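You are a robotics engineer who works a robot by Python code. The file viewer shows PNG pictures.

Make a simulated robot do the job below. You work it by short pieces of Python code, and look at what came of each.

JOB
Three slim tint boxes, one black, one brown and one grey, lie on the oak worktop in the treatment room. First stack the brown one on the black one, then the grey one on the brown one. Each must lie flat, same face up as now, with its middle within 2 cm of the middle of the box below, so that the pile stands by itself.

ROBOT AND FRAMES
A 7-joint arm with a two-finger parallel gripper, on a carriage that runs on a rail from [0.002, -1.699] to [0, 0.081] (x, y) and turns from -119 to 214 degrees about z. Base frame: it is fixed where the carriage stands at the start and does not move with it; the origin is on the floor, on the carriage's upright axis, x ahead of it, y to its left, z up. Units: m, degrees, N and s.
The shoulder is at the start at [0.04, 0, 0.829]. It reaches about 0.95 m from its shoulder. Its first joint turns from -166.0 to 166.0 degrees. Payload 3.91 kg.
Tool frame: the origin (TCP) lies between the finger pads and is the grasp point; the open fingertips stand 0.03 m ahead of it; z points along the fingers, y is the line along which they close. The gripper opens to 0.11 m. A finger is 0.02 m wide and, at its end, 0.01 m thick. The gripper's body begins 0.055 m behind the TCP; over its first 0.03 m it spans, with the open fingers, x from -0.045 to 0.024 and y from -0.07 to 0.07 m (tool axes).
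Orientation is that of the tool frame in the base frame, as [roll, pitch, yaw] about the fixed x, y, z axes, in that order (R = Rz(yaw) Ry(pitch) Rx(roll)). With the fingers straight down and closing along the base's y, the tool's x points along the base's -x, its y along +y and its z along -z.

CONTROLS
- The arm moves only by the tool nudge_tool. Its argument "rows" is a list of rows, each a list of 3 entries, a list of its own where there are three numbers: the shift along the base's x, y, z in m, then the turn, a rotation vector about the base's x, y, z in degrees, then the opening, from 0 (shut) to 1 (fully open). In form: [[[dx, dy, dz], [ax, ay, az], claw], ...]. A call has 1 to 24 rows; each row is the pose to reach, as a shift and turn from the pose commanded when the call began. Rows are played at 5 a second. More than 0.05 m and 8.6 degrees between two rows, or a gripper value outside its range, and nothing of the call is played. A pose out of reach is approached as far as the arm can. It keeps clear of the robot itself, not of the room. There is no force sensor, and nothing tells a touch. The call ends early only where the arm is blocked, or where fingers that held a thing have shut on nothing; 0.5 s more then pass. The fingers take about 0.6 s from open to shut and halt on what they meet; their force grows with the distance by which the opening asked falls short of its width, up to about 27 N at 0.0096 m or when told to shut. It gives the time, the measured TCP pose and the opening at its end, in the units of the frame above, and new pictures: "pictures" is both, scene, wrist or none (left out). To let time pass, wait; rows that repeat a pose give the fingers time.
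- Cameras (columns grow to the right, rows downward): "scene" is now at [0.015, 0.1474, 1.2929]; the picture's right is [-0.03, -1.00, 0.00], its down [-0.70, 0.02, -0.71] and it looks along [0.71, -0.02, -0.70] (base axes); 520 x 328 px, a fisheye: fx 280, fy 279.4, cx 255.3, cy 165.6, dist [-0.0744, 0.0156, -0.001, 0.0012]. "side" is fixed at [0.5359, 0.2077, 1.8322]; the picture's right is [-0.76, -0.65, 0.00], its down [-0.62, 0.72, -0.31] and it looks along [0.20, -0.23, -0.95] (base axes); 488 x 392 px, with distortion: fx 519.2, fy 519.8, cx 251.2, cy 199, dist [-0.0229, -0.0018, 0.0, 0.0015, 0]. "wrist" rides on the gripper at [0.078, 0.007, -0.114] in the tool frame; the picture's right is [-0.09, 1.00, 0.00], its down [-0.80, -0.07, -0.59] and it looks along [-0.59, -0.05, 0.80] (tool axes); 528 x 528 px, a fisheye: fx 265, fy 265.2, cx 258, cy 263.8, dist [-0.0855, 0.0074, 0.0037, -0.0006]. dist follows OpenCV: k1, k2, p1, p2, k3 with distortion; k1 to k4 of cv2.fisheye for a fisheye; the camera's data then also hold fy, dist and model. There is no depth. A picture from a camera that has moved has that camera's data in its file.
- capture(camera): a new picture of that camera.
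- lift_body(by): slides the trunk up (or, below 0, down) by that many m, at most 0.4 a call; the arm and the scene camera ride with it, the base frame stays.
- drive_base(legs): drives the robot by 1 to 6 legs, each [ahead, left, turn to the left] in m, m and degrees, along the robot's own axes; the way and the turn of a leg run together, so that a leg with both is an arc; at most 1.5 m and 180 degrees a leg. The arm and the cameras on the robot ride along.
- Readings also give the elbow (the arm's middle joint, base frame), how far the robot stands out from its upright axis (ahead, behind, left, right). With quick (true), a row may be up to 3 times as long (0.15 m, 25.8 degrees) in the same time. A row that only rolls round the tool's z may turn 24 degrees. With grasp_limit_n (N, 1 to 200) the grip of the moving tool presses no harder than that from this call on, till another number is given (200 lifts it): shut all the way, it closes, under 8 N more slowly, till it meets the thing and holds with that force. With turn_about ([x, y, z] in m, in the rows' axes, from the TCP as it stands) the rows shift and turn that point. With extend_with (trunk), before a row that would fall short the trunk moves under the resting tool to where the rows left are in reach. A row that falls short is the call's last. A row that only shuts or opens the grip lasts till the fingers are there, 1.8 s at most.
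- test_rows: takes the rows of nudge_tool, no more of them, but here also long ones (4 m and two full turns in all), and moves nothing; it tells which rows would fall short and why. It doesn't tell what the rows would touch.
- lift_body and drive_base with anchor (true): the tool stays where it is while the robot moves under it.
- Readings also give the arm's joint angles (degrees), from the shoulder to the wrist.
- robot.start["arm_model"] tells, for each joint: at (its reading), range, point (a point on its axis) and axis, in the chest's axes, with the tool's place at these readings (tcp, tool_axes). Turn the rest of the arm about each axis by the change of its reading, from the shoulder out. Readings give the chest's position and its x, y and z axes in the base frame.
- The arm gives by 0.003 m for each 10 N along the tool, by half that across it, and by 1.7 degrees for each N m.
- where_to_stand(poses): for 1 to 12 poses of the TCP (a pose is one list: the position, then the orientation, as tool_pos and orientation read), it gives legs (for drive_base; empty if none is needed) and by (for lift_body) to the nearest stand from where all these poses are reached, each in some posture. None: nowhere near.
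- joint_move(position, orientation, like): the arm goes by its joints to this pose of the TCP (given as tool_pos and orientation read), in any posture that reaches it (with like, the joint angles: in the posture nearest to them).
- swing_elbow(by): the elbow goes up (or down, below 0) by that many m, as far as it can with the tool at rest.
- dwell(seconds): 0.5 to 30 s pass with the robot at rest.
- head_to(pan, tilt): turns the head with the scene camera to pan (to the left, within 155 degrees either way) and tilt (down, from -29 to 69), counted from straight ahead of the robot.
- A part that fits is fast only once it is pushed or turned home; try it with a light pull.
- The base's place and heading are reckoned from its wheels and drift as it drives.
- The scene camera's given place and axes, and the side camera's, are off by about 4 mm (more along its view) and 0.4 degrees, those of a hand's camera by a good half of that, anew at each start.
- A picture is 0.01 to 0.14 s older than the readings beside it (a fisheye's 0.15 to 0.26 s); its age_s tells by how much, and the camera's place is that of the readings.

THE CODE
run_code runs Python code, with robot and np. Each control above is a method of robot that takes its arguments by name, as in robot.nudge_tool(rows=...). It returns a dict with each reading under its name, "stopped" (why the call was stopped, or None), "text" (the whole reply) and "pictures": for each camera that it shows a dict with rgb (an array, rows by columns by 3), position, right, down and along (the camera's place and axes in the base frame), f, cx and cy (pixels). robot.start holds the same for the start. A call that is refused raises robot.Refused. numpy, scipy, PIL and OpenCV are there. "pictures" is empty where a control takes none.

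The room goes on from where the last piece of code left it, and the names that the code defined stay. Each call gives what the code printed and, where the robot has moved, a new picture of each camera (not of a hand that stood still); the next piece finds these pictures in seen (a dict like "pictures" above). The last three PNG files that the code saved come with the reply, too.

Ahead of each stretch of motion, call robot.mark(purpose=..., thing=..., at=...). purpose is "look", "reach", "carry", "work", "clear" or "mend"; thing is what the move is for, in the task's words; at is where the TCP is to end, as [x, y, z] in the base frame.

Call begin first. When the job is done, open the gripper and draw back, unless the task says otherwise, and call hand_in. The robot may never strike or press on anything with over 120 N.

Request:
begin()

```text
The code runs in /workdir/runs/start0.
t: 0.0
tool_pos: [0.3309, -0.0765, 1.193]
orientation: [-180.0, 0.0, 180.0]
finger_gap: 0.1101
joint angles: [5.2, -7.1, -7.8, 72.0, -1.1, 115.0, -13.4]
elbow: [0.0295, -0.0036, 1.2102]
trunk travel left (down, up): [-0.274, 0.316]
robot x, y, heading: [0.001, -0.0016, -0.0]
stands out: [0.381, 0.209, 0.291, 1.909]
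chest position: [0.0012, -0.0002, 0.8288]
chest axes: [[1.0, 0.0, 0.0], [0.0, 1.0, 0.0], [0.0, 0.0, 1.0]]
head pan, tilt: [-1.8, 44.6]
at 0 s; pictures: scene, wrist, side
```

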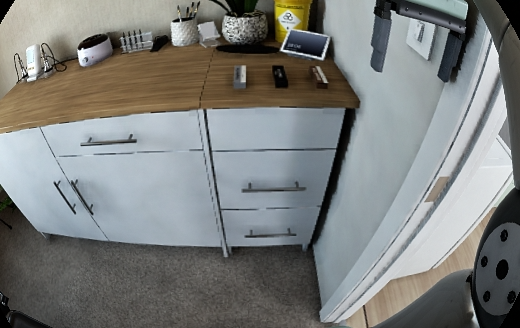

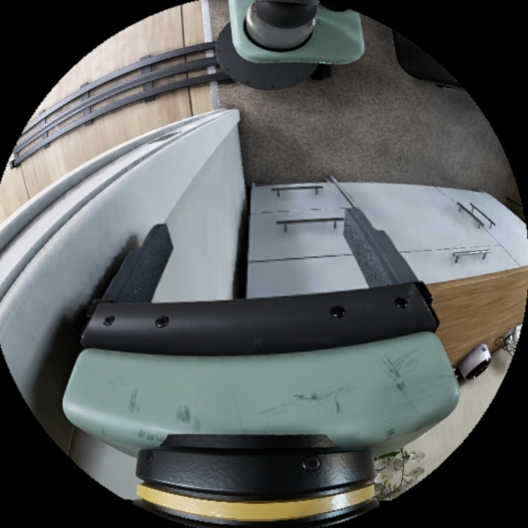

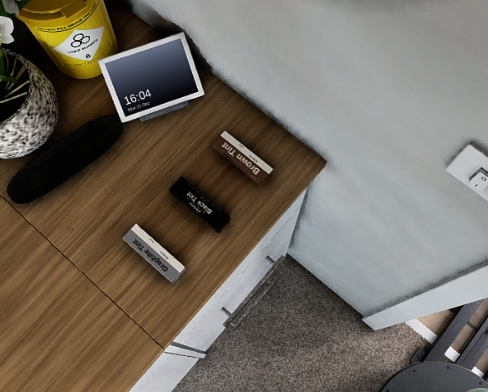

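```python
from PIL import Image
import cv2
s=robot.start
for k,v in s.items():
    if k not in('pictures',): print(k, v)
for c,p in s['pictures'].items():
    print(c,{k:v for k,v in p.items() if k!='rgb'})
P=s['pictures']
Image.fromarray(P['side']['rgb']).crop((100,100,340,310)).resize((1200,1050),Image.BICUBIC).save('a.png')
Image.fromarray(P['scene']['rgb']).crop((200,30,380,130)).resize((1440,800),Image.BICUBIC).save('b.png')
```

```text
stopped None
text t: 0.0
tool_pos: [0.3309, -0.0765, 1.193]
orientation: [-180.0, 0.0, 180.0]
finger_gap: 0.1101
joint angles: [5.2, -7.1, -7.8, 72.0, -1.1, 115.0, -13.4]
elbow: [0.0295, -0.0036, 1.2102]
trunk travel left (down, up): [-0.274, 0.316]
robot x, y, heading: [0.001, -0.0016, -0.0]
stands out: [0.381, 0.209, 0.291, 1.909]
chest position: [0.0012, -0.0002, 0.8288]
chest axes: [[1.0, 0.0, 0.0], [0.0, 1.0, 0.0], [0.0, 0.0, 1.0]]
head pan, tilt: [-1.8, 44.6]
t 0.0
tool_pos [0.3309, -0.0765, 1.193]
orientation [-180.0, 0.0, 180.0]
finger_gap 0.1101
joint angles [5.2, -7.1, -7.8, 72.0, -1.1, 115.0, -13.4]
elbow [0.0295, -0.0036, 1.2102]
trunk travel left (down, up) [-0.274, 0.316]
robot x, y, heading [0.001, -0.0016, -0.0]
stands out [0.381, 0.209, 0.291, 1.909]
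chest position [0.0012, -0.0002, 0.8288]
chest axes [[1.0, 0.0, 0.0], [0.0, 1.0, 0.0], [0.0, 0.0, 1.0]]
head pan, tilt [-1.8, 44.6]
arm_model {'at': [5.22, -7.06, -7.83, 72.01, -1.06, 114.98, -13.44], 'range': [[-164.0, 164.0], [-84.0, 118.0], [-147.0, 147.0], [2.0, 147.0], [-164.0, 164.0], [-115.0, 115.0], [-172.0, 172.0]], 'point': [[0.04, 0.0, -0.16], [0.04, 0.0, 0.0], [0.026, 0.0013, 0.1131], [0.03, -0.0043, 0.3817], [0.1159, -0.0255, 0.4646], [0.3317, -0.077, 0.568], [0.3317, -0.077, 0.498]], 'axis': [[0.0, 0.0, -1.0], [0.0909, 0.9959, 0.0], [-0.1224, 0.0112, 0.9924], [0.2247, 0.9743, 0.0167], [0.8816, -0.2105, 0.4224], [0.2323, 0.9727, 0.0], [0.0, 0.0, -1.0]], 'slides': [False, False, False, False, False, False, False], 'tcp': [0.3317, -0.077, 0.363], 'tool_axes': [[-1.0, -0.0001, 0.0], [-0.0001, 1.0, 0.0], [0.0, 0.0, -1.0]]}
scene {'position': array([0.015 , 0.1474, 1.2929]), 'right': array([-0.0319, -0.9995,  0.    ]), 'down': array([-0.7018,  0.0224, -0.712 ]), 'along': array([ 0.7117, -0.0227, -0.7022]), 'f': 280.0, 'cx': 255.3, 'cy': 165.6, 'fy': 279.4, 'dist': array([-0.0744,  0.0156, -0.001 ,  0.0012]), 'model': 'fisheye', 'age_s': 0.231}
wrist {'position': array([ 0.253 , -0.0695,  1.3059]), 'right': array([ 0.0894,  0.996 , -0.0018]), 'down': array([ 0.8012, -0.0709,  0.5942]), 'along': array([ 0.5917, -0.0546, -0.8043]), 'f': 265.0, 'cx': 258.0, 'cy': 263.8, 'fy': 265.2, 'dist': array([-0.0855,  0.0074,  0.0037, -0.0006]), 'model': 'fisheye', 'age_s': 0.236}
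side {'position': array([0.5359, 0.2077, 1.8322]), 'right': array([-0.7582, -0.6521,  0.    ]), 'down': array([-0.6209,  0.7219, -0.3055]), 'along': array([ 0.1992, -0.2316, -0.9522]), 'f': 519.2, 'cx': 251.2, 'cy': 199.0, 'fy': 519.8, 'dist': array([-0.0229, -0.0018,  0.    ,  0.0015,  0.    ]), 'model': 'radial', 'age_s': 0.019}
at 0 s; pictures: a.png, b.png
```

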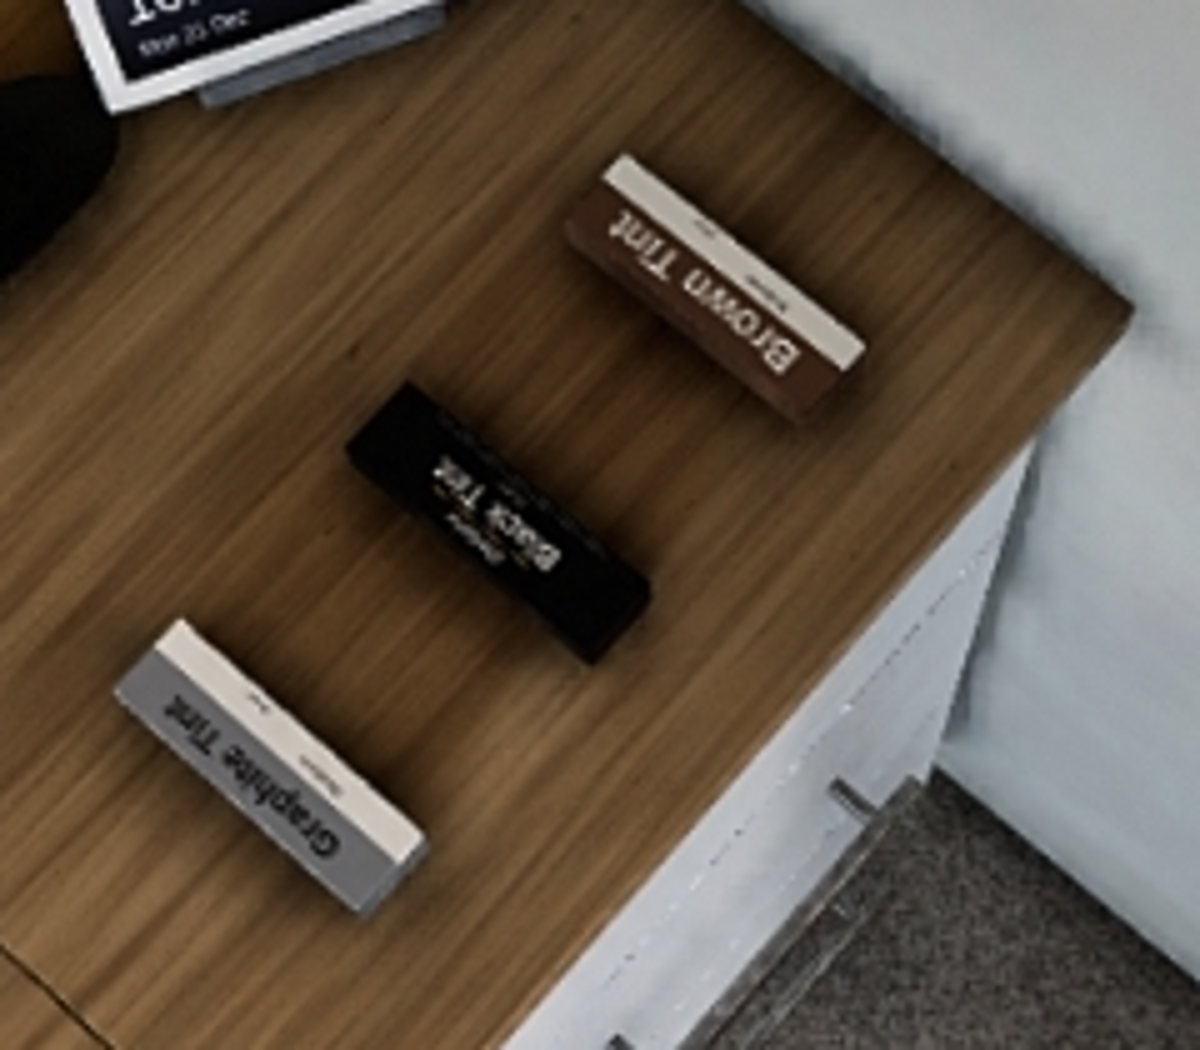

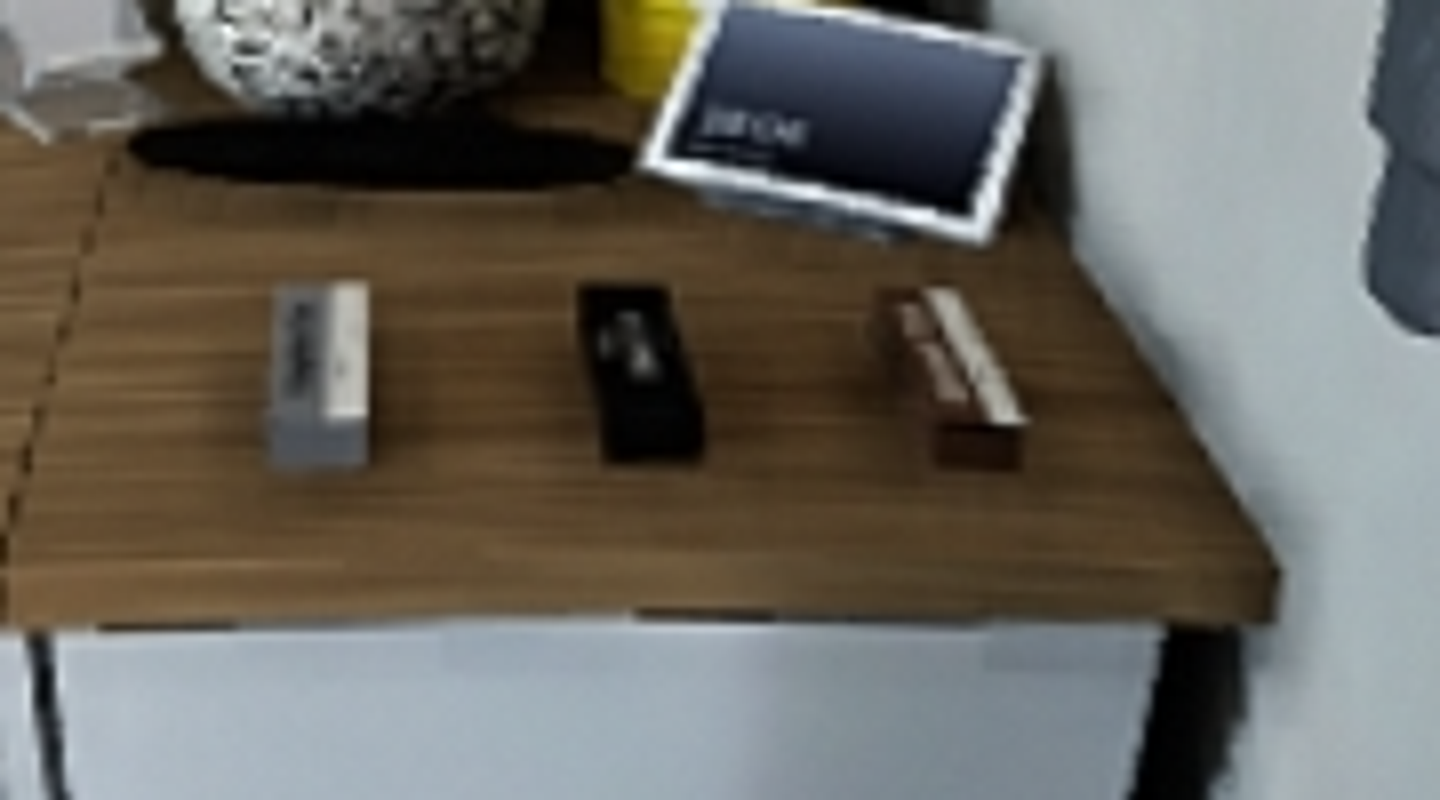

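```python
def Kof(p): return np.array([[p['f'],0,p['cx']],[0,p.get('fy',p['f']),p['cy']],[0,0,1.]])
def Rof(p): return np.array([p['right'],p['down'],p['along']],float)
def ray(p,u,v):
    pt=np.array([[[u,v]]],float)
    if p['model']=='fisheye': n=cv2.fisheye.undistortPoints(pt,Kof(p),np.array(p['dist'],float))[0,0]
    else: n=cv2.undistortPoints(pt,Kof(p),np.array(p['dist'],float))[0,0]
    d=Rof(p).T@np.array([n[0],n[1],1]); return np.array(p['position'],float),d/np.linalg.norm(d)
def proj(p,X):
    X=np.atleast_2d(np.array(X,float)); c=(X-p['position'])@Rof(p).T
    if p['model']=='fisheye': o,_=cv2.fisheye.projectPoints(c[None],np.zeros(3),np.zeros(3),Kof(p),np.array(p['dist'],float))
    else: o,_=cv2.projectPoints(c,np.zeros(3),np.zeros(3),Kof(p),np.array(p['dist'],float))
    return o.reshape(-1,2)
def tri(*rs):
    A=np.zeros((3,3));b=np.zeros(3)
    for o,d in rs:
        M=np.eye(3)-np.outer(d,d);A+=M;b+=M@o
    X=np.linalg.solve(A,b)
    return X,[np.linalg.norm(np.cross(X-o,d)) for o,d in rs]
def onz(p,u,v,z):
    o,d=ray(p,u,v); return o+d*(z-o[2])/d[2]
np.set_printoptions(precision=4,suppress=True)
A=lambda x,y:(100+x/5-.5,100+y/5-.5)
B=lambda x,y:(200+x/8-.5,30+y/8-.5)
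pairs={'gr far right':((182,617),(367,283)),'gr near right':((426,836),(366,417)),'gr far left':((114,689),(276,283)),'gr near left':((360,908),(268,420)),
'br far right':((624,153),(955,289)),'br near right':((865,346),(1027,421)),'bl far right':((410,381),(666,286)),'bl far left':((346,450),(578,286)),
'corner':((1135,308),(1281,570)),'tablet':((112,111),(638,166))}
for k,(a,b) in pairs.items():
    print(k,*tri(ray(P['side'],*A(*a)),ray(P['scene'],*B(*b))))
def avg(cam,n=8):
    L=[robot.capture(camera=cam)['pictures'][cam] for i in range(n)]
    p=dict(L[-1]); p['rgb']=np.mean([l['rgb'].astype(float) for l in L],0); return p
S0=avg('side');C0=avg('scene')
def show(p,box,sc,name,gam=1.0,pts=None,lines=None):
    im=(np.clip(p['rgb']/255.,0,1)**gam*255).astype(np.uint8)
    im=np.array(Image.fromarray(im).crop(box).resize(((box[2]-box[0])*sc,(box[3]-box[1])*sc),Image.BICUBIC))
    f=lambda q:(int(round((q[0]+.5-box[0])*sc)),int(round((q[1]+.5-box[1])*sc)))
    if pts is not None:
        for q in proj(p,pts): cv2.circle(im,f(q),3,(255,0,0),-1)
    if lines is not None:
        for a,b in lines:
            q=proj(p,np.linspace(a,b,8))
            for i in range(7): cv2.line(im,f(q[i]),f(q[i+1]),(0,255,0),1,cv2.LINE_AA)
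    Image.fromarray(im).save(name)
show(S0,(110,120,290,295),7,'a.png',.6)
show(C0,(220,55,340,100),12,'b.png',.6)
show(C0,(0,0,520,328),3,'c.png',.8)
```

```text
gr far right [0.8552 0.1552 0.9235] [np.float64(0.002465715874519486), np.float64(0.002465715874519545)]
gr near right [0.7336 0.1558 0.9228] [np.float64(0.002560164312291108), np.float64(0.002560164312291127)]
gr far left [0.8544 0.1912 0.9251] [np.float64(0.0016666867818828876), np.float64(0.0016666867818827666)]
gr near left [0.7339 0.1903 0.9226] [np.float64(0.0018872579765610547), np.float64(0.0018872579765610313)]
br far right [ 0.8551 -0.0877  0.9246] [np.float64(0.003128261869611097), np.float64(0.0031282618696111364)]
br near right [ 0.7341 -0.0875  0.9241] [np.float64(0.0031232250403192604), np.float64(0.0031232250403192036)]
bl far right [0.8551 0.0338 0.9215] [np.float64(0.002768637293571851), np.float64(0.0027686372935718756)]
bl far left [0.8546 0.0695 0.9214] [np.float64(0.0024167491947079257), np.float64(0.002416749194708002)]
corner [ 0.67   -0.174   0.9017] [np.float64(0.0025106212095470683), np.float64(0.002510621209547139)]
tablet [1.0241 0.0263 0.9124] [np.float64(0.002436487583406607), np.float64(0.00243648758340663)]
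at 0 s; pictures: a.png, b.png, c.png
```

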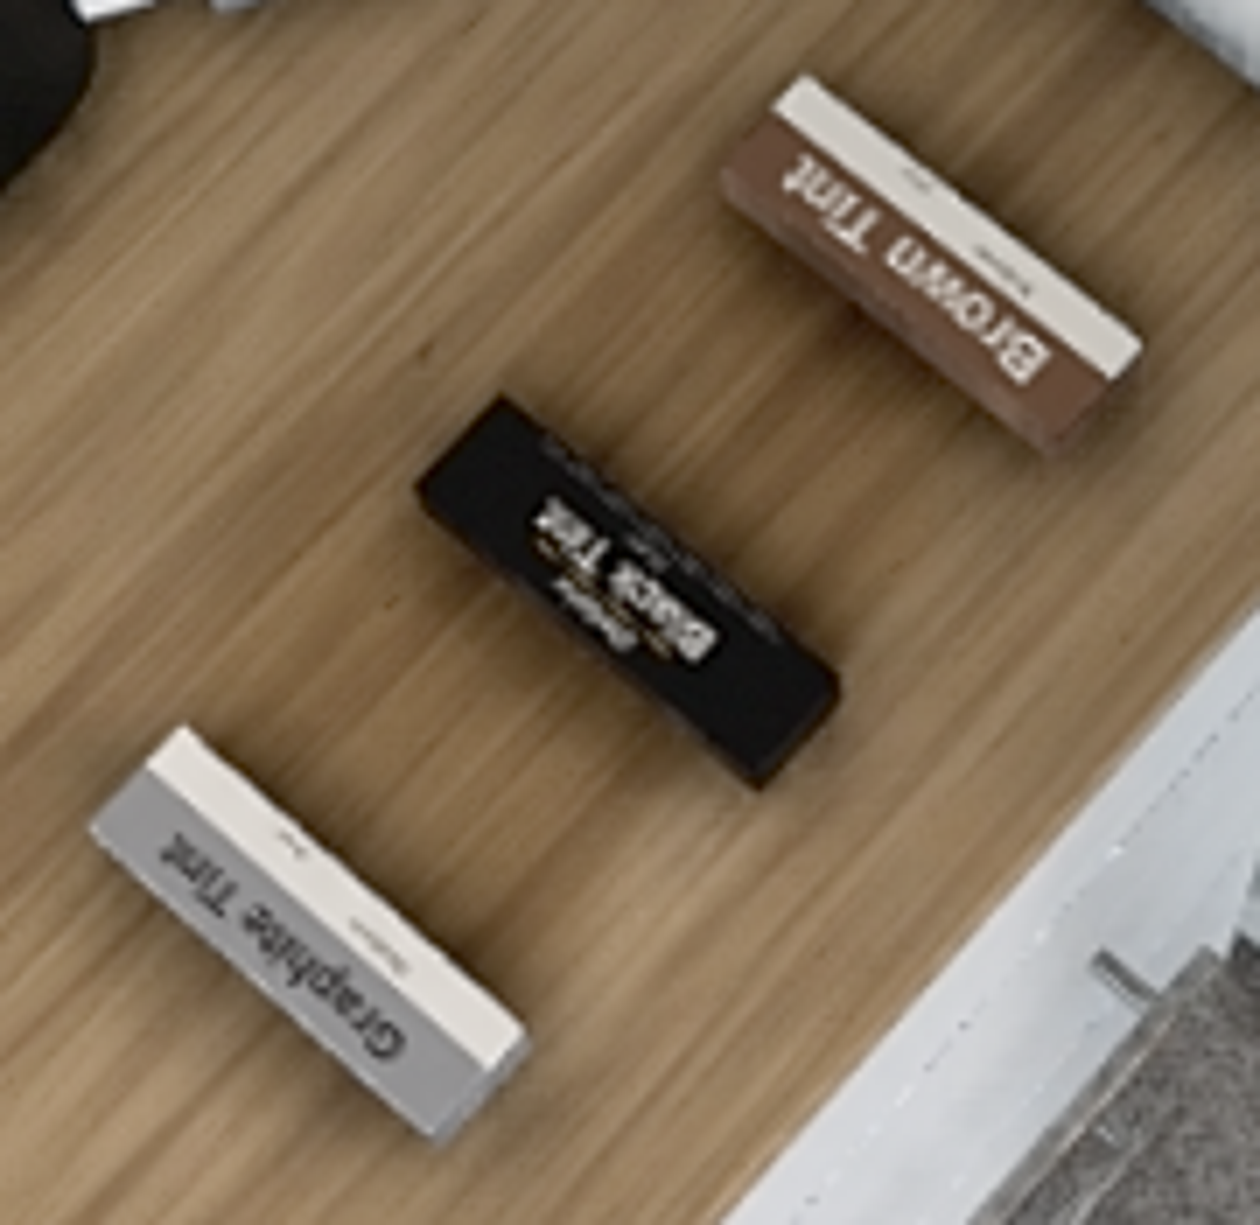

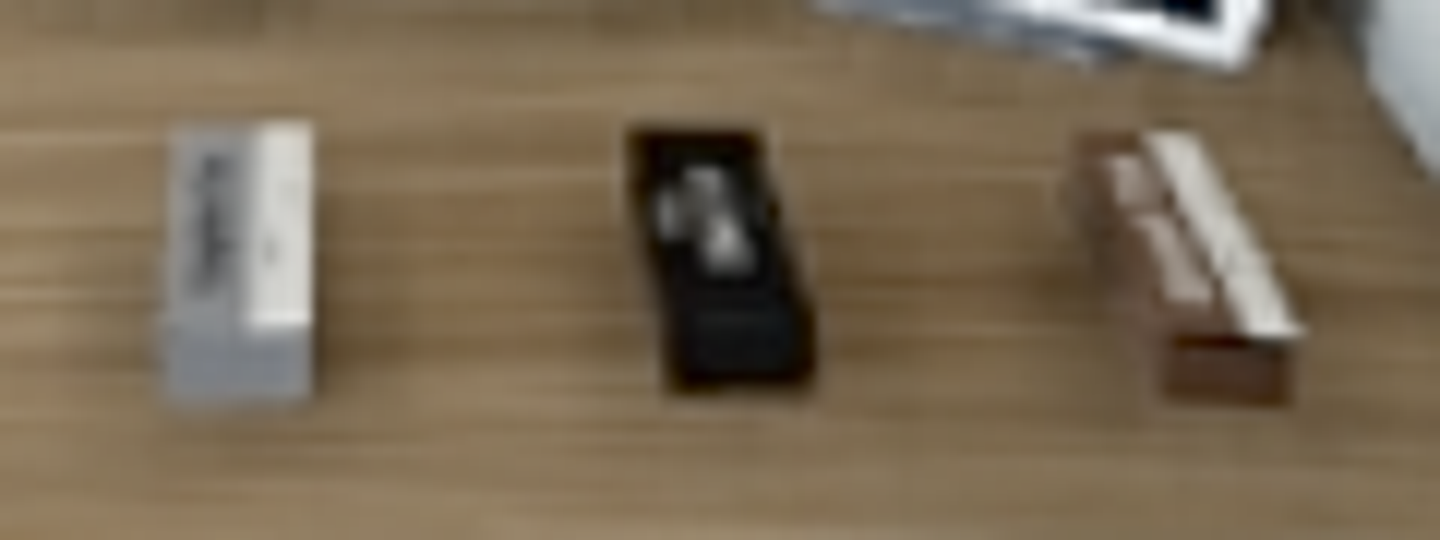

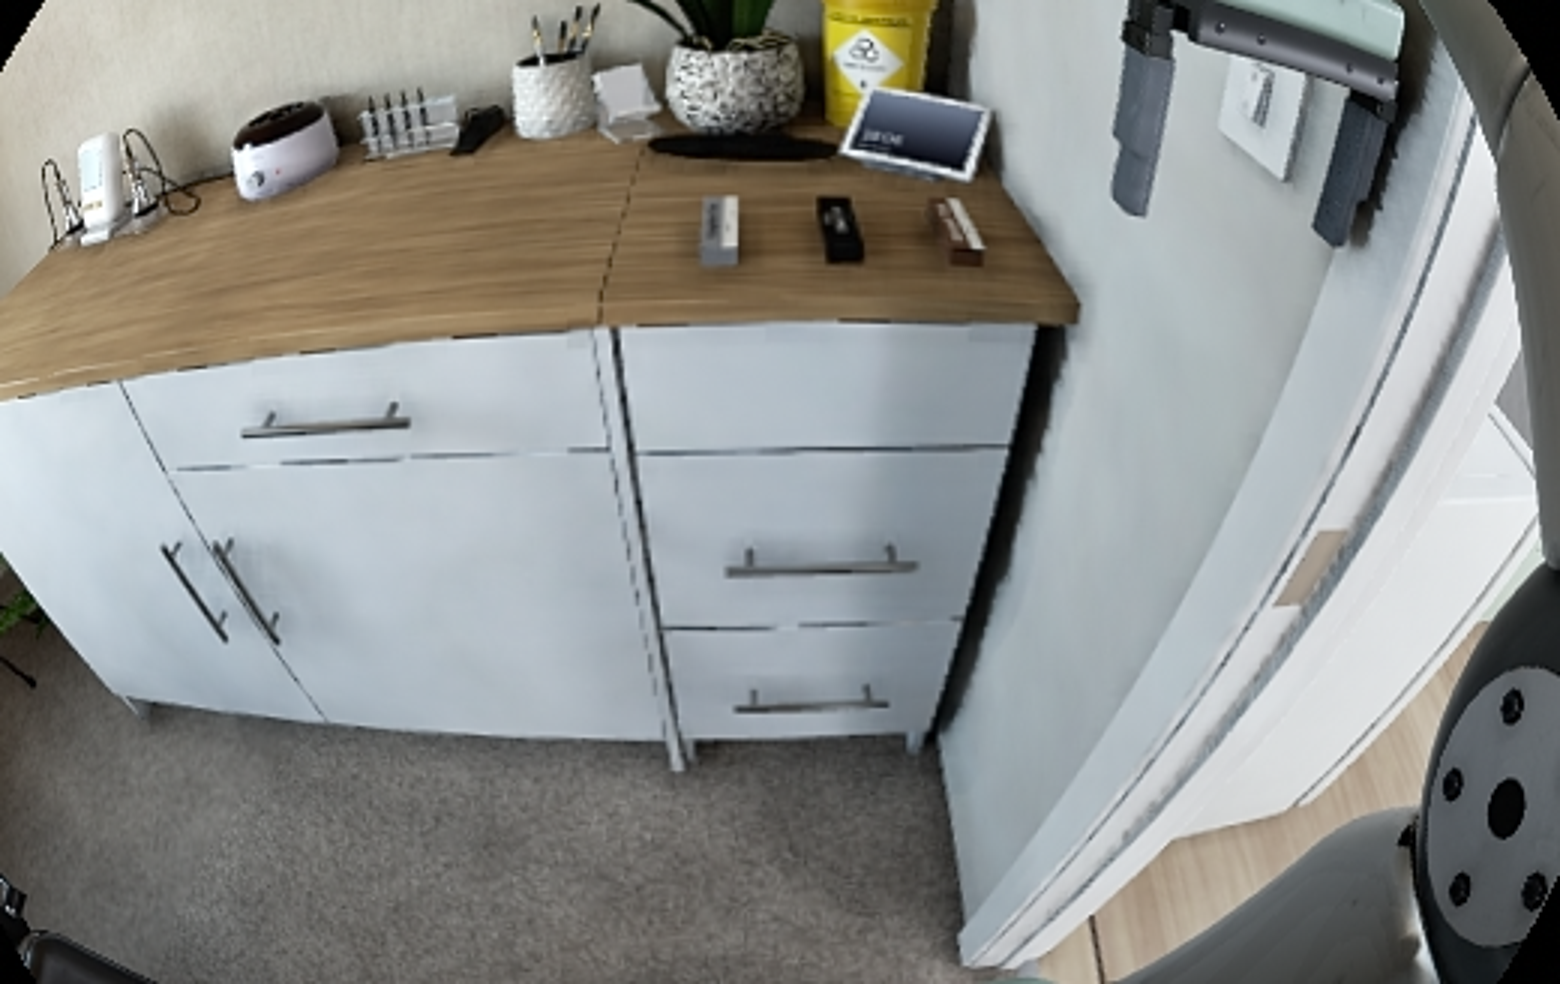

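```python
from scipy.spatial.transform import Rotation as Rot
from scipy.optimize import least_squares
Cc=lambda x,y:(x/3-.5,y/3-.5)
print('wall/floor',onz(C0,*Cc(940,738),0),onz(C0,*Cc(960,965),0),onz(S0,286,254,0),onz(S0,362,318,0),onz(S0,374,330,0))
show(S0,(400,120,488,240),8,'a.png',.8)
print('switch',tri(ray(S0,446,170),ray(C0,*Cc(1219,131))))
W0=P['wrist']
# gripper width from wrist picture (tool at x=.3309; faces toward the camera near x=.3309-.024..-.035)
for uv in [(65,405),(458,385),(80,345),(438,325),(165,224),(352,208)]:
    o,d=ray(W0,*uv)
    print(uv,[ (o+d*(0.3309-xx-o[0])/d[0]-np.array(s['tool_pos'])) for xx in (0.01,0.024,0.035)])
# box height from the scene picture
Bb=lambda x,y:(220+x/12-.5,55+y/12-.5)
for nm,top,bot in [('grey',(280,327),(280,402)),('brown',(1260,336),(1255,404)),('black',(745,322),(745,392))]:
    zs=[]
    for q in (top,bot):
        o,d=ray(C0,*Bb(*q)); zs.append((o+d*(0.734-o[0])/d[0])[2])
    print(nm,zs)
def Rt(tilt,yaw=0): return Rot.from_euler('z',yaw,degrees=True)*Rot.from_euler('y',-tilt,degrees=True)*Rot.from_euler('xyz',[180,0,180],degrees=True)
print(Rt(25).as_matrix())
for tilt in (0,10,15,20,25,30,35):
    e=Rt(tilt).as_euler('xyz',degrees=True).tolist(); x=0.794-0.021*np.sin(np.radians(tilt))
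    r=robot.where_to_stand(poses=[[x,y,z]+e for y in(-.07,.051,.173) for z in (.935,1.01)])
    print(tilt,r['text'])
```

```text
wall/floor [ 0.7106 -0.1803  0.    ] [ 0.2816 -0.1604  0.    ] [ 0.6898 -0.1625  0.    ] [ 0.3475 -0.1604  0.    ] [ 0.2918 -0.1549  0.    ]
switch (array([ 0.498 , -0.1696,  1.1536]), [np.float64(0.0020522218329352407), np.float64(0.002052221832935361)])
(65, 405) [array([-0.01  , -0.0675,  0.0963]), array([-0.024 , -0.0522,  0.0997]), array([-0.035 , -0.0401,  0.1024])]
(458, 385) [array([-0.01  ,  0.0644,  0.0927]), array([-0.024 ,  0.0526,  0.0969]), array([-0.035 ,  0.0433,  0.1002])]
(80, 345) [array([-0.01  , -0.0718,  0.0674]), array([-0.024 , -0.0555,  0.0768]), array([-0.035 , -0.0428,  0.0842])]
(438, 325) [array([-0.01  ,  0.067 ,  0.0662]), array([-0.024 ,  0.0546,  0.0758]), array([-0.035 ,  0.0449,  0.0834])]
(165, 224) [array([-0.01  , -0.0587, -0.029 ]), array([-0.024 , -0.0451,  0.0003]), array([-0.035 , -0.0345,  0.0232])]
(352, 208) [array([-0.01  ,  0.0594, -0.0308]), array([-0.024 ,  0.0486, -0.0012]), array([-0.035 ,  0.0401,  0.0221])]
grey [np.float64(0.9225511076858416), np.float64(0.9015763502032599)]
brown [np.float64(0.9228780105928782), np.float64(0.9031936375243073)]
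black [np.float64(0.9228783761516892), np.float64(0.903185619921633)]
[[-0.9063  0.      0.4226]
 [ 0.      1.      0.    ]
 [-0.4226  0.     -0.9063]]
0 legs: None
by: None
10 legs: None
by: None
15 legs: None
by: None
20 legs: []
by: 0.3
25 legs: []
by: 0.3
30 legs: []
by: 0.3
35 legs: []
by: 0.3
at 0 s; pictures: scene, wrist, side, a.png
```

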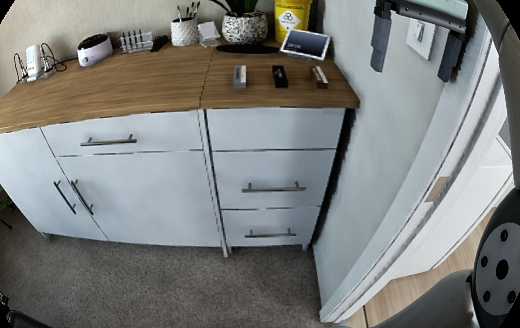

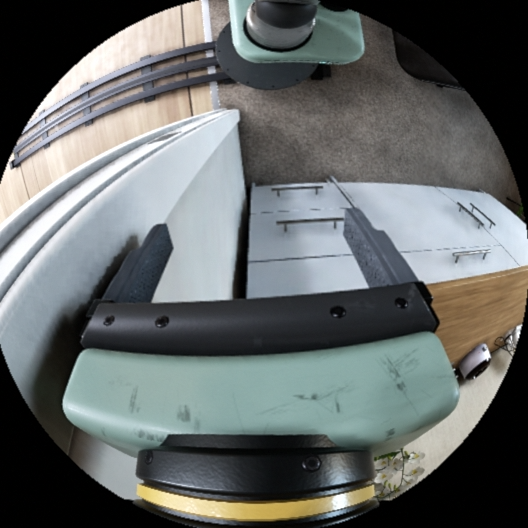

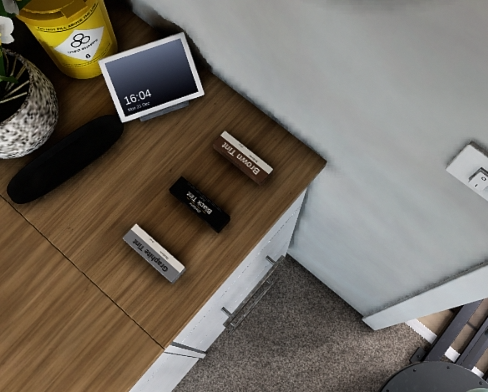

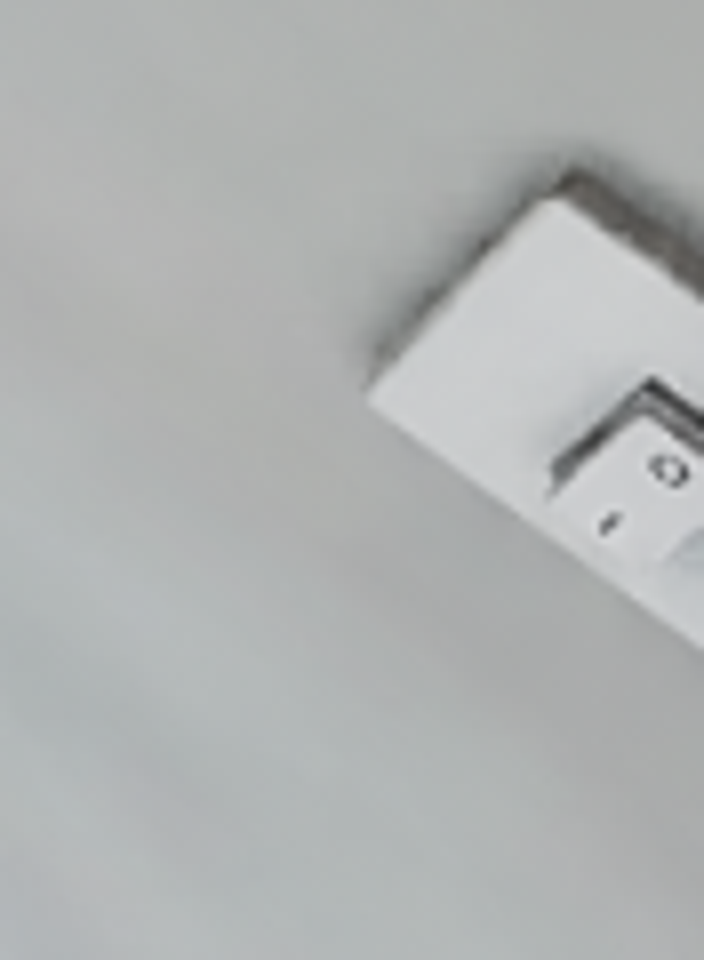

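```python
M=s['arm_model']; q0=np.array(M['at']); rng=np.array(M['range'])
def fk(q):
    R=np.eye(3);t=np.zeros(3);pts=[]
    for i in range(7):
        a=np.array(M['axis'][i]);a=a/np.linalg.norm(a);p=np.array(M['point'][i])
        pts.append(R@p+t)
        Ri=Rot.from_rotvec(a*np.radians(q[i]-q0[i])).as_matrix()
        t=R@(p-Ri@p)+t;R=R@Ri
    return R@np.array(M['tcp'])+t,R@np.array(M['tool_axes']).T,np.array(pts)
for e in (2,10,20,30,40,50):
    q=q0.copy();q[3]=e;_,_,pp=fk(q);print(e,np.linalg.norm(pp[5]-pp[1]))
for tilt in (20,25,30,35,40):
    x=0.794-0.021*np.sin(np.radians(tilt)); z=Rt(tilt).as_matrix()[:,2]
    for by in (0,.1,.15,.2,.25,.3):
        sh=np.array([.041,0,.829+by])
        print(tilt,by,np.array([np.linalg.norm(np.array([x,y,zz])-.205*z-sh) for y,zz in[(-.07,.935),(.173,.935),(.173,1.0),(.051,1.02)]]))
```

```text
2 0.7411689104865756
10 0.7437369556821335
20 0.7418554543855044
30 0.7343320747695469
40 0.7212242019530394
50 0.7026318301897602
20 0 [0.7421 0.7587 0.7866 0.7787]
20 0.1 [0.7078 0.7252 0.7457 0.7346]
20 0.15 [0.6954 0.7132 0.7295 0.7168]
20 0.2 [0.6864 0.7044 0.7164 0.7021]
20 0.25 [0.6811 0.6992 0.7067 0.6907]
20 0.3 [0.6793 0.6975 0.7004 0.6828]
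25 0 [0.7227 0.7398 0.7678 0.7595]
25 0.1 [0.6885 0.7064 0.7267 0.7152]
25 0.15 [0.6762 0.6945 0.7106 0.6974]
25 0.2 [0.6675 0.686  0.6977 0.6828]
25 0.25 [0.6625 0.6812 0.6882 0.6715]
25 0.3 [0.6613 0.6799 0.6822 0.6639]
30 0 [0.7035 0.7211 0.749  0.7403]
30 0.1 [0.6695 0.6879 0.708  0.6959]
30 0.15 [0.6575 0.6763 0.6921 0.6782]
30 0.2 [0.6492 0.6682 0.6794 0.6638]
30 0.25 [0.6447 0.6638 0.6703 0.6529]
30 0.3 [0.644  0.6632 0.6647 0.6457]
35 0 [0.6845 0.7025 0.7303 0.7211]
35 0.1 [0.651  0.6699 0.6896 0.6769]
35 0.15 [0.6394 0.6587 0.674  0.6594]
35 0.2 [0.6316 0.6511 0.6617 0.6453]
35 0.25 [0.6277 0.6474 0.653  0.6349]
35 0.3 [0.6278 0.6475 0.6481 0.6282]
40 0 [0.6659 0.6844 0.712  0.7022]
40 0.1 [0.6331 0.6526 0.6718 0.6584]
40 0.15 [0.6221 0.6419 0.6565 0.6412]
40 0.2 [0.615  0.635  0.6447 0.6276]
40 0.25 [0.6119 0.632  0.6367 0.6177]
40 0.3 [0.6129 0.633  0.6325 0.6118]
at 0 s; pictures: none, as the robot has not moved
```

```python
TILT=25; RG=Rt(TILT); ZT=RG.as_matrix()[:,2]
pre=np.array([0.762,-0.069,0.990])
robot.mark(purpose="reach",thing="brown tint box",at=[0.785,-0.069,0.937])
r=robot.lift_body(by=0.2,anchor=True); print(r['text'])
cur=np.array(r['tool_pos']); curR=Rot.from_euler('xyz',r['orientation'],degrees=True)
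def bez(Pts,n=400):
    from math import comb
    Pts=np.array(Pts,float);k=len(Pts)-1;t=np.linspace(0,1,n)[:,None]
    return sum(comb(k,i)*t**i*(1-t)**(k-i)*Pts[i] for i in range(k+1))
def ease(n): 
    t=np.arange(1,n+1)/n; return t*t*(3-2*t)
def mkrows(curve,n,R0,R1,g0,g1,start=None):
    L=np.r_[0,np.cumsum(np.linalg.norm(np.diff(curve,axis=0),axis=1))];e=ease(n)
    pos=np.stack([np.interp(e*L[-1],L,curve[:,i]) for i in range(3)],1)
    rv=(R1*R0.inv()).as_rotvec(degrees=True); st=curve[0] if start is None else start
    return [[(p-st).tolist(),(rv*a).tolist(),float(g0+(g1-g0)*a)] for p,a in zip(pos,e)]
GO=0.62
rows=mkrows(bez([cur,[0.46,-0.035,1.18],[0.70,-0.062,1.11],pre]),17,curR,RG,1,GO)
print(np.array([x[0] for x in rows])+cur)
print(robot.test_rows(rows=rows)['text'])
```

```text
t: 3.5
tool_pos: [0.331, -0.0765, 1.1925]
orientation: [-180.0, 0.0, 180.0]
finger_gap: 0.1101
joint angles: [5.3, -14.9, -7.4, 112.1, -1.9, 82.7, -12.2]
elbow: [-0.02, 0.0023, 1.4067]
trunk travel left (down, up): [-0.474, 0.116]
robot x, y, heading: [0.001, -0.0016, -0.0]
stands out: [0.378, 0.209, 0.291, 1.909]
chest position: [0.0005, -0.0003, 1.0289]
chest axes: [[1.0, 0.0, 0.0], [0.0, 1.0, 0.0], [0.0, 0.0, 1.0]]
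head pan, tilt: [-1.8, 44.6]
[[ 0.3357 -0.075   1.192 ]
 [ 0.349  -0.0713  1.1905]
 [ 0.3701 -0.0665  1.1875]
 [ 0.3977 -0.0618  1.1826]
 [ 0.4305 -0.058   1.1757]
 [ 0.4674 -0.0554  1.1664]
 [ 0.5067 -0.0541  1.1549]
 [ 0.5473 -0.054   1.141 ]
 [ 0.5876 -0.0551  1.1249]
 [ 0.6264 -0.057   1.1066]
 [ 0.6622 -0.0594  1.0866]
 [ 0.6936 -0.062   1.0654]
 [ 0.7196 -0.0644  1.0439]
 [ 0.7392 -0.0665  1.0235]
 [ 0.7524 -0.0679  1.0062]
 [ 0.7597 -0.0687  0.9943]
 [ 0.762  -0.069   0.99  ]]
every row is in reach
at 3 s; pictures: scene, wrist, side
```

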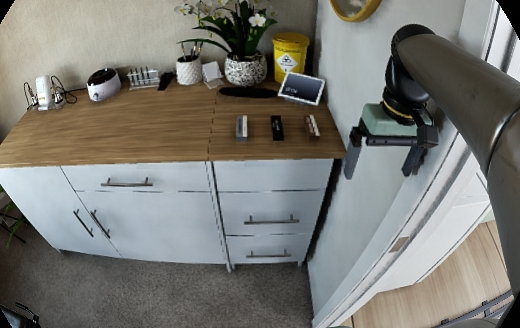

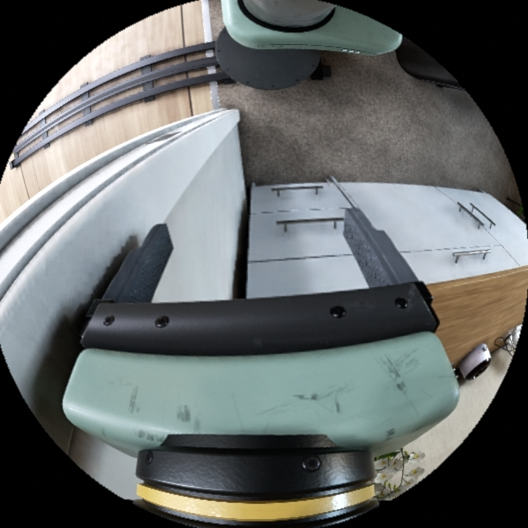

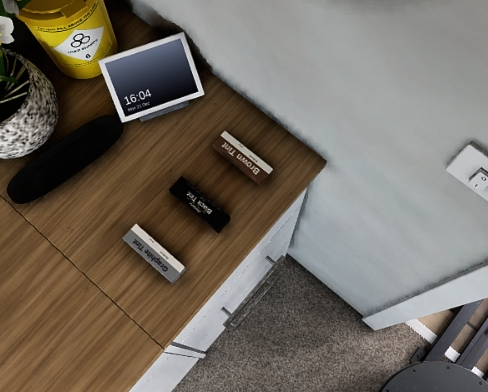

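```python
C1=avg('scene')
for uv in [(352,22),(331,3),(380,3),(368,16)]:
    o,d=ray(C1,*uv); print(uv,[o+d*(yy-o[1])/d[1] for yy in(-0.178,-0.15)])
for x in rows:
    R=Rot.from_rotvec(x[1],degrees=True)*curR; print(cur+x[0]-0.205*R.as_matrix()[:,2])
show(C1,(210,0,450,190),6,'a.png',.8)
```

```text
(352, 22) [array([ 0.8339, -0.178 ,  1.2998]), array([ 0.7635, -0.15  ,  1.3163])]
(331, 3) [array([ 1.0782, -0.178 ,  1.3145]), array([ 0.9868, -0.15  ,  1.3298])]
(380, 3) [array([ 0.6588, -0.178 ,  1.4064]), array([ 0.6034, -0.15  ,  1.4137])]
(368, 16) [array([ 0.7206, -0.178 ,  1.3519]), array([ 0.6599, -0.15  ,  1.3639])]
[ 0.3348 -0.075   1.397 ]
[ 0.3456 -0.0713  1.3954]
[ 0.3627 -0.0665  1.3923]
[ 0.3851 -0.0618  1.3872]
[ 0.4119 -0.058   1.3798]
[ 0.4419 -0.0554  1.3699]
[ 0.4739 -0.0541  1.3572]
[ 0.5068 -0.054   1.3419]
[ 0.5394 -0.0551  1.3241]
[ 0.5707 -0.057   1.3039]
[ 0.5993 -0.0594  1.2818]
[ 0.6242 -0.062   1.2583]
[ 0.6445 -0.0644  1.2346]
[ 0.6593 -0.0665  1.2123]
[ 0.6689 -0.0679  1.1934]
[ 0.6738 -0.0687  1.1805]
[ 0.6754 -0.069   1.1758]
at 3 s; pictures: a.png
```

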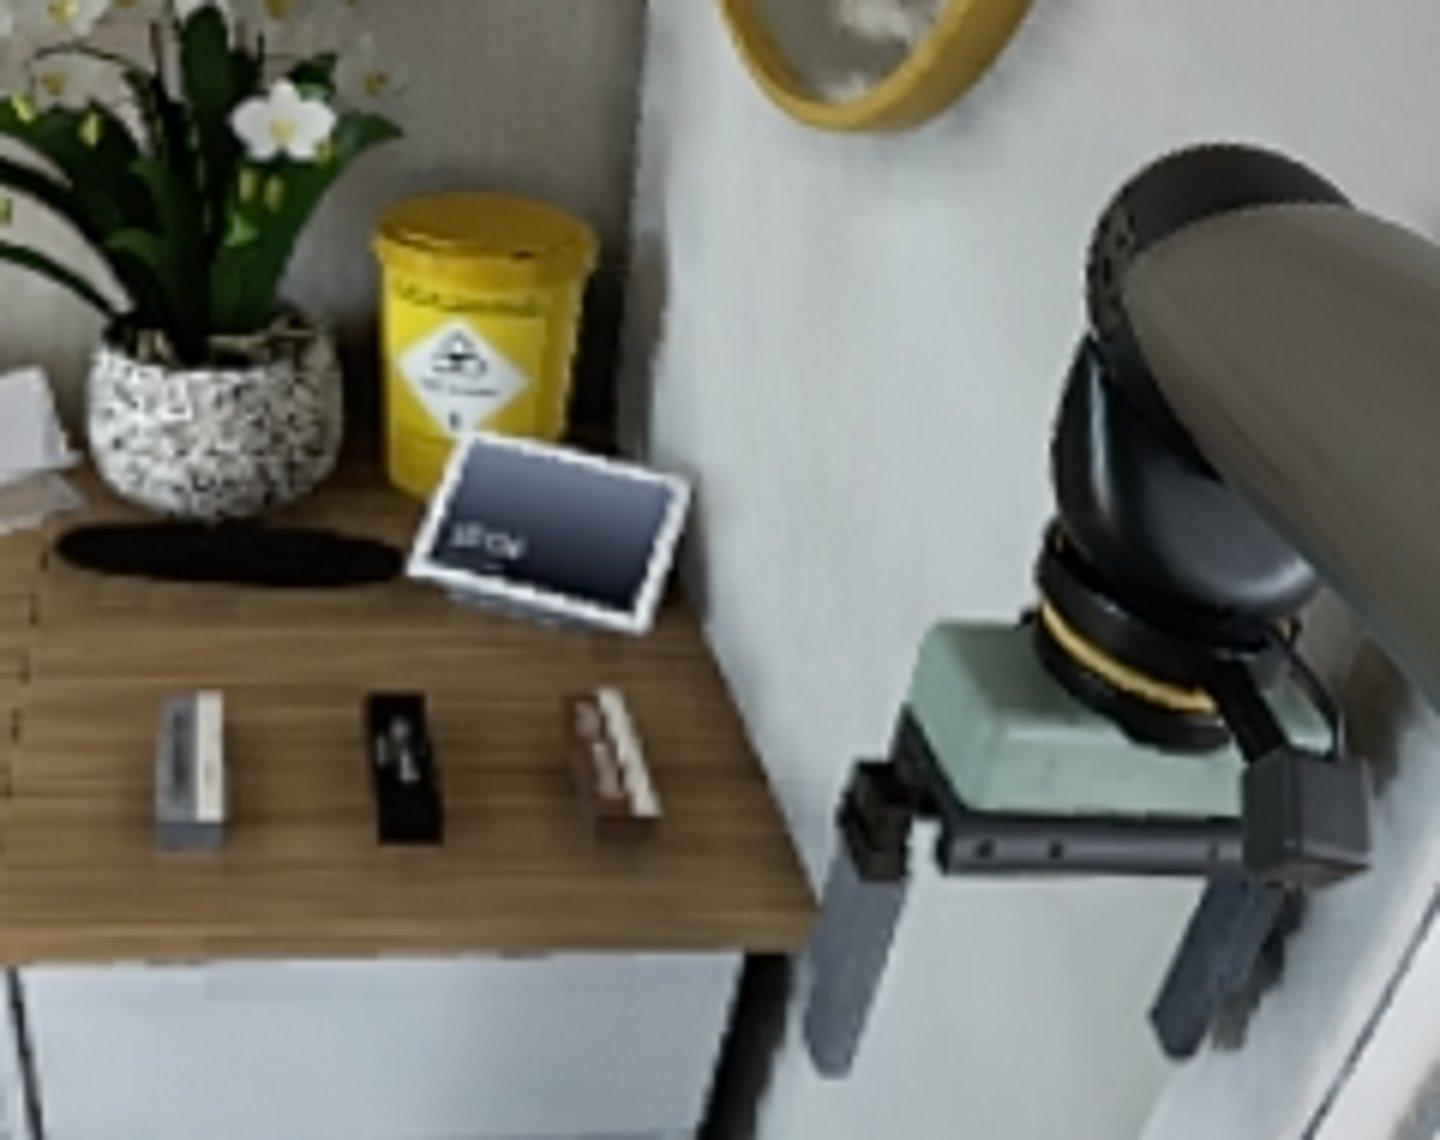

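```python
r=robot.nudge_tool(rows=rows); print(r['stopped'],r['text'])
cmd=pre.copy()
W1=avg('wrist');S1=avg('side');C2=avg('scene')
def boxlines(c,ztop,h=0.022,L=0.12,W=0.035,yaw=0):
    Rz=Rot.from_euler('z',yaw,degrees=True)
    T=[np.array([c[0],c[1],ztop])+Rz.apply([a*L/2,b*W/2,0]) for a,b in[(-1,-1),(1,-1),(1,1),(-1,1)]]
    Bm=[t-[0,0,h] for t in T]
    return [(T[i],T[(i+1)%4]) for i in range(4)]+[(Bm[i],Bm[(i+1)%4]) for i in range(4)]+list(zip(T,Bm))
LL=boxlines((.7945,-.070),.923)+boxlines((.7945,.0515),.923)+boxlines((.7945,.173),.923)
show(W1,(130,100,528,340),4,'a.png',.7)
show(W1,(130,100,528,340),4,'b.png',.7,lines=LL)
```

```text
None t: 7.2
tool_pos: [0.7621, -0.0696, 0.9906]
orientation: [-180.0, 25.0, -179.9]
finger_gap: 0.07
joint angles: [4.9, 44.2, -2.4, 67.5, 6.1, 43.7, -9.8]
elbow: [0.3348, -0.0257, 1.2742]
joints allow a turn about the tool's z of: [210.0, -190.0]
trunk travel left (down, up): [-0.474, 0.116]
robot x, y, heading: [0.001, -0.0016, -0.0]
stands out: [0.785, 0.209, 0.291, 1.909]
chest position: [0.0005, -0.0003, 1.0288]
chest axes: [[1.0, 0.0, 0.0], [0.0, 1.0, 0.0], [0.0, 0.0, 1.0]]
head pan, tilt: [-1.8, 44.6]
at 7 s; pictures: scene, wrist, side, a.png, b.png
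```

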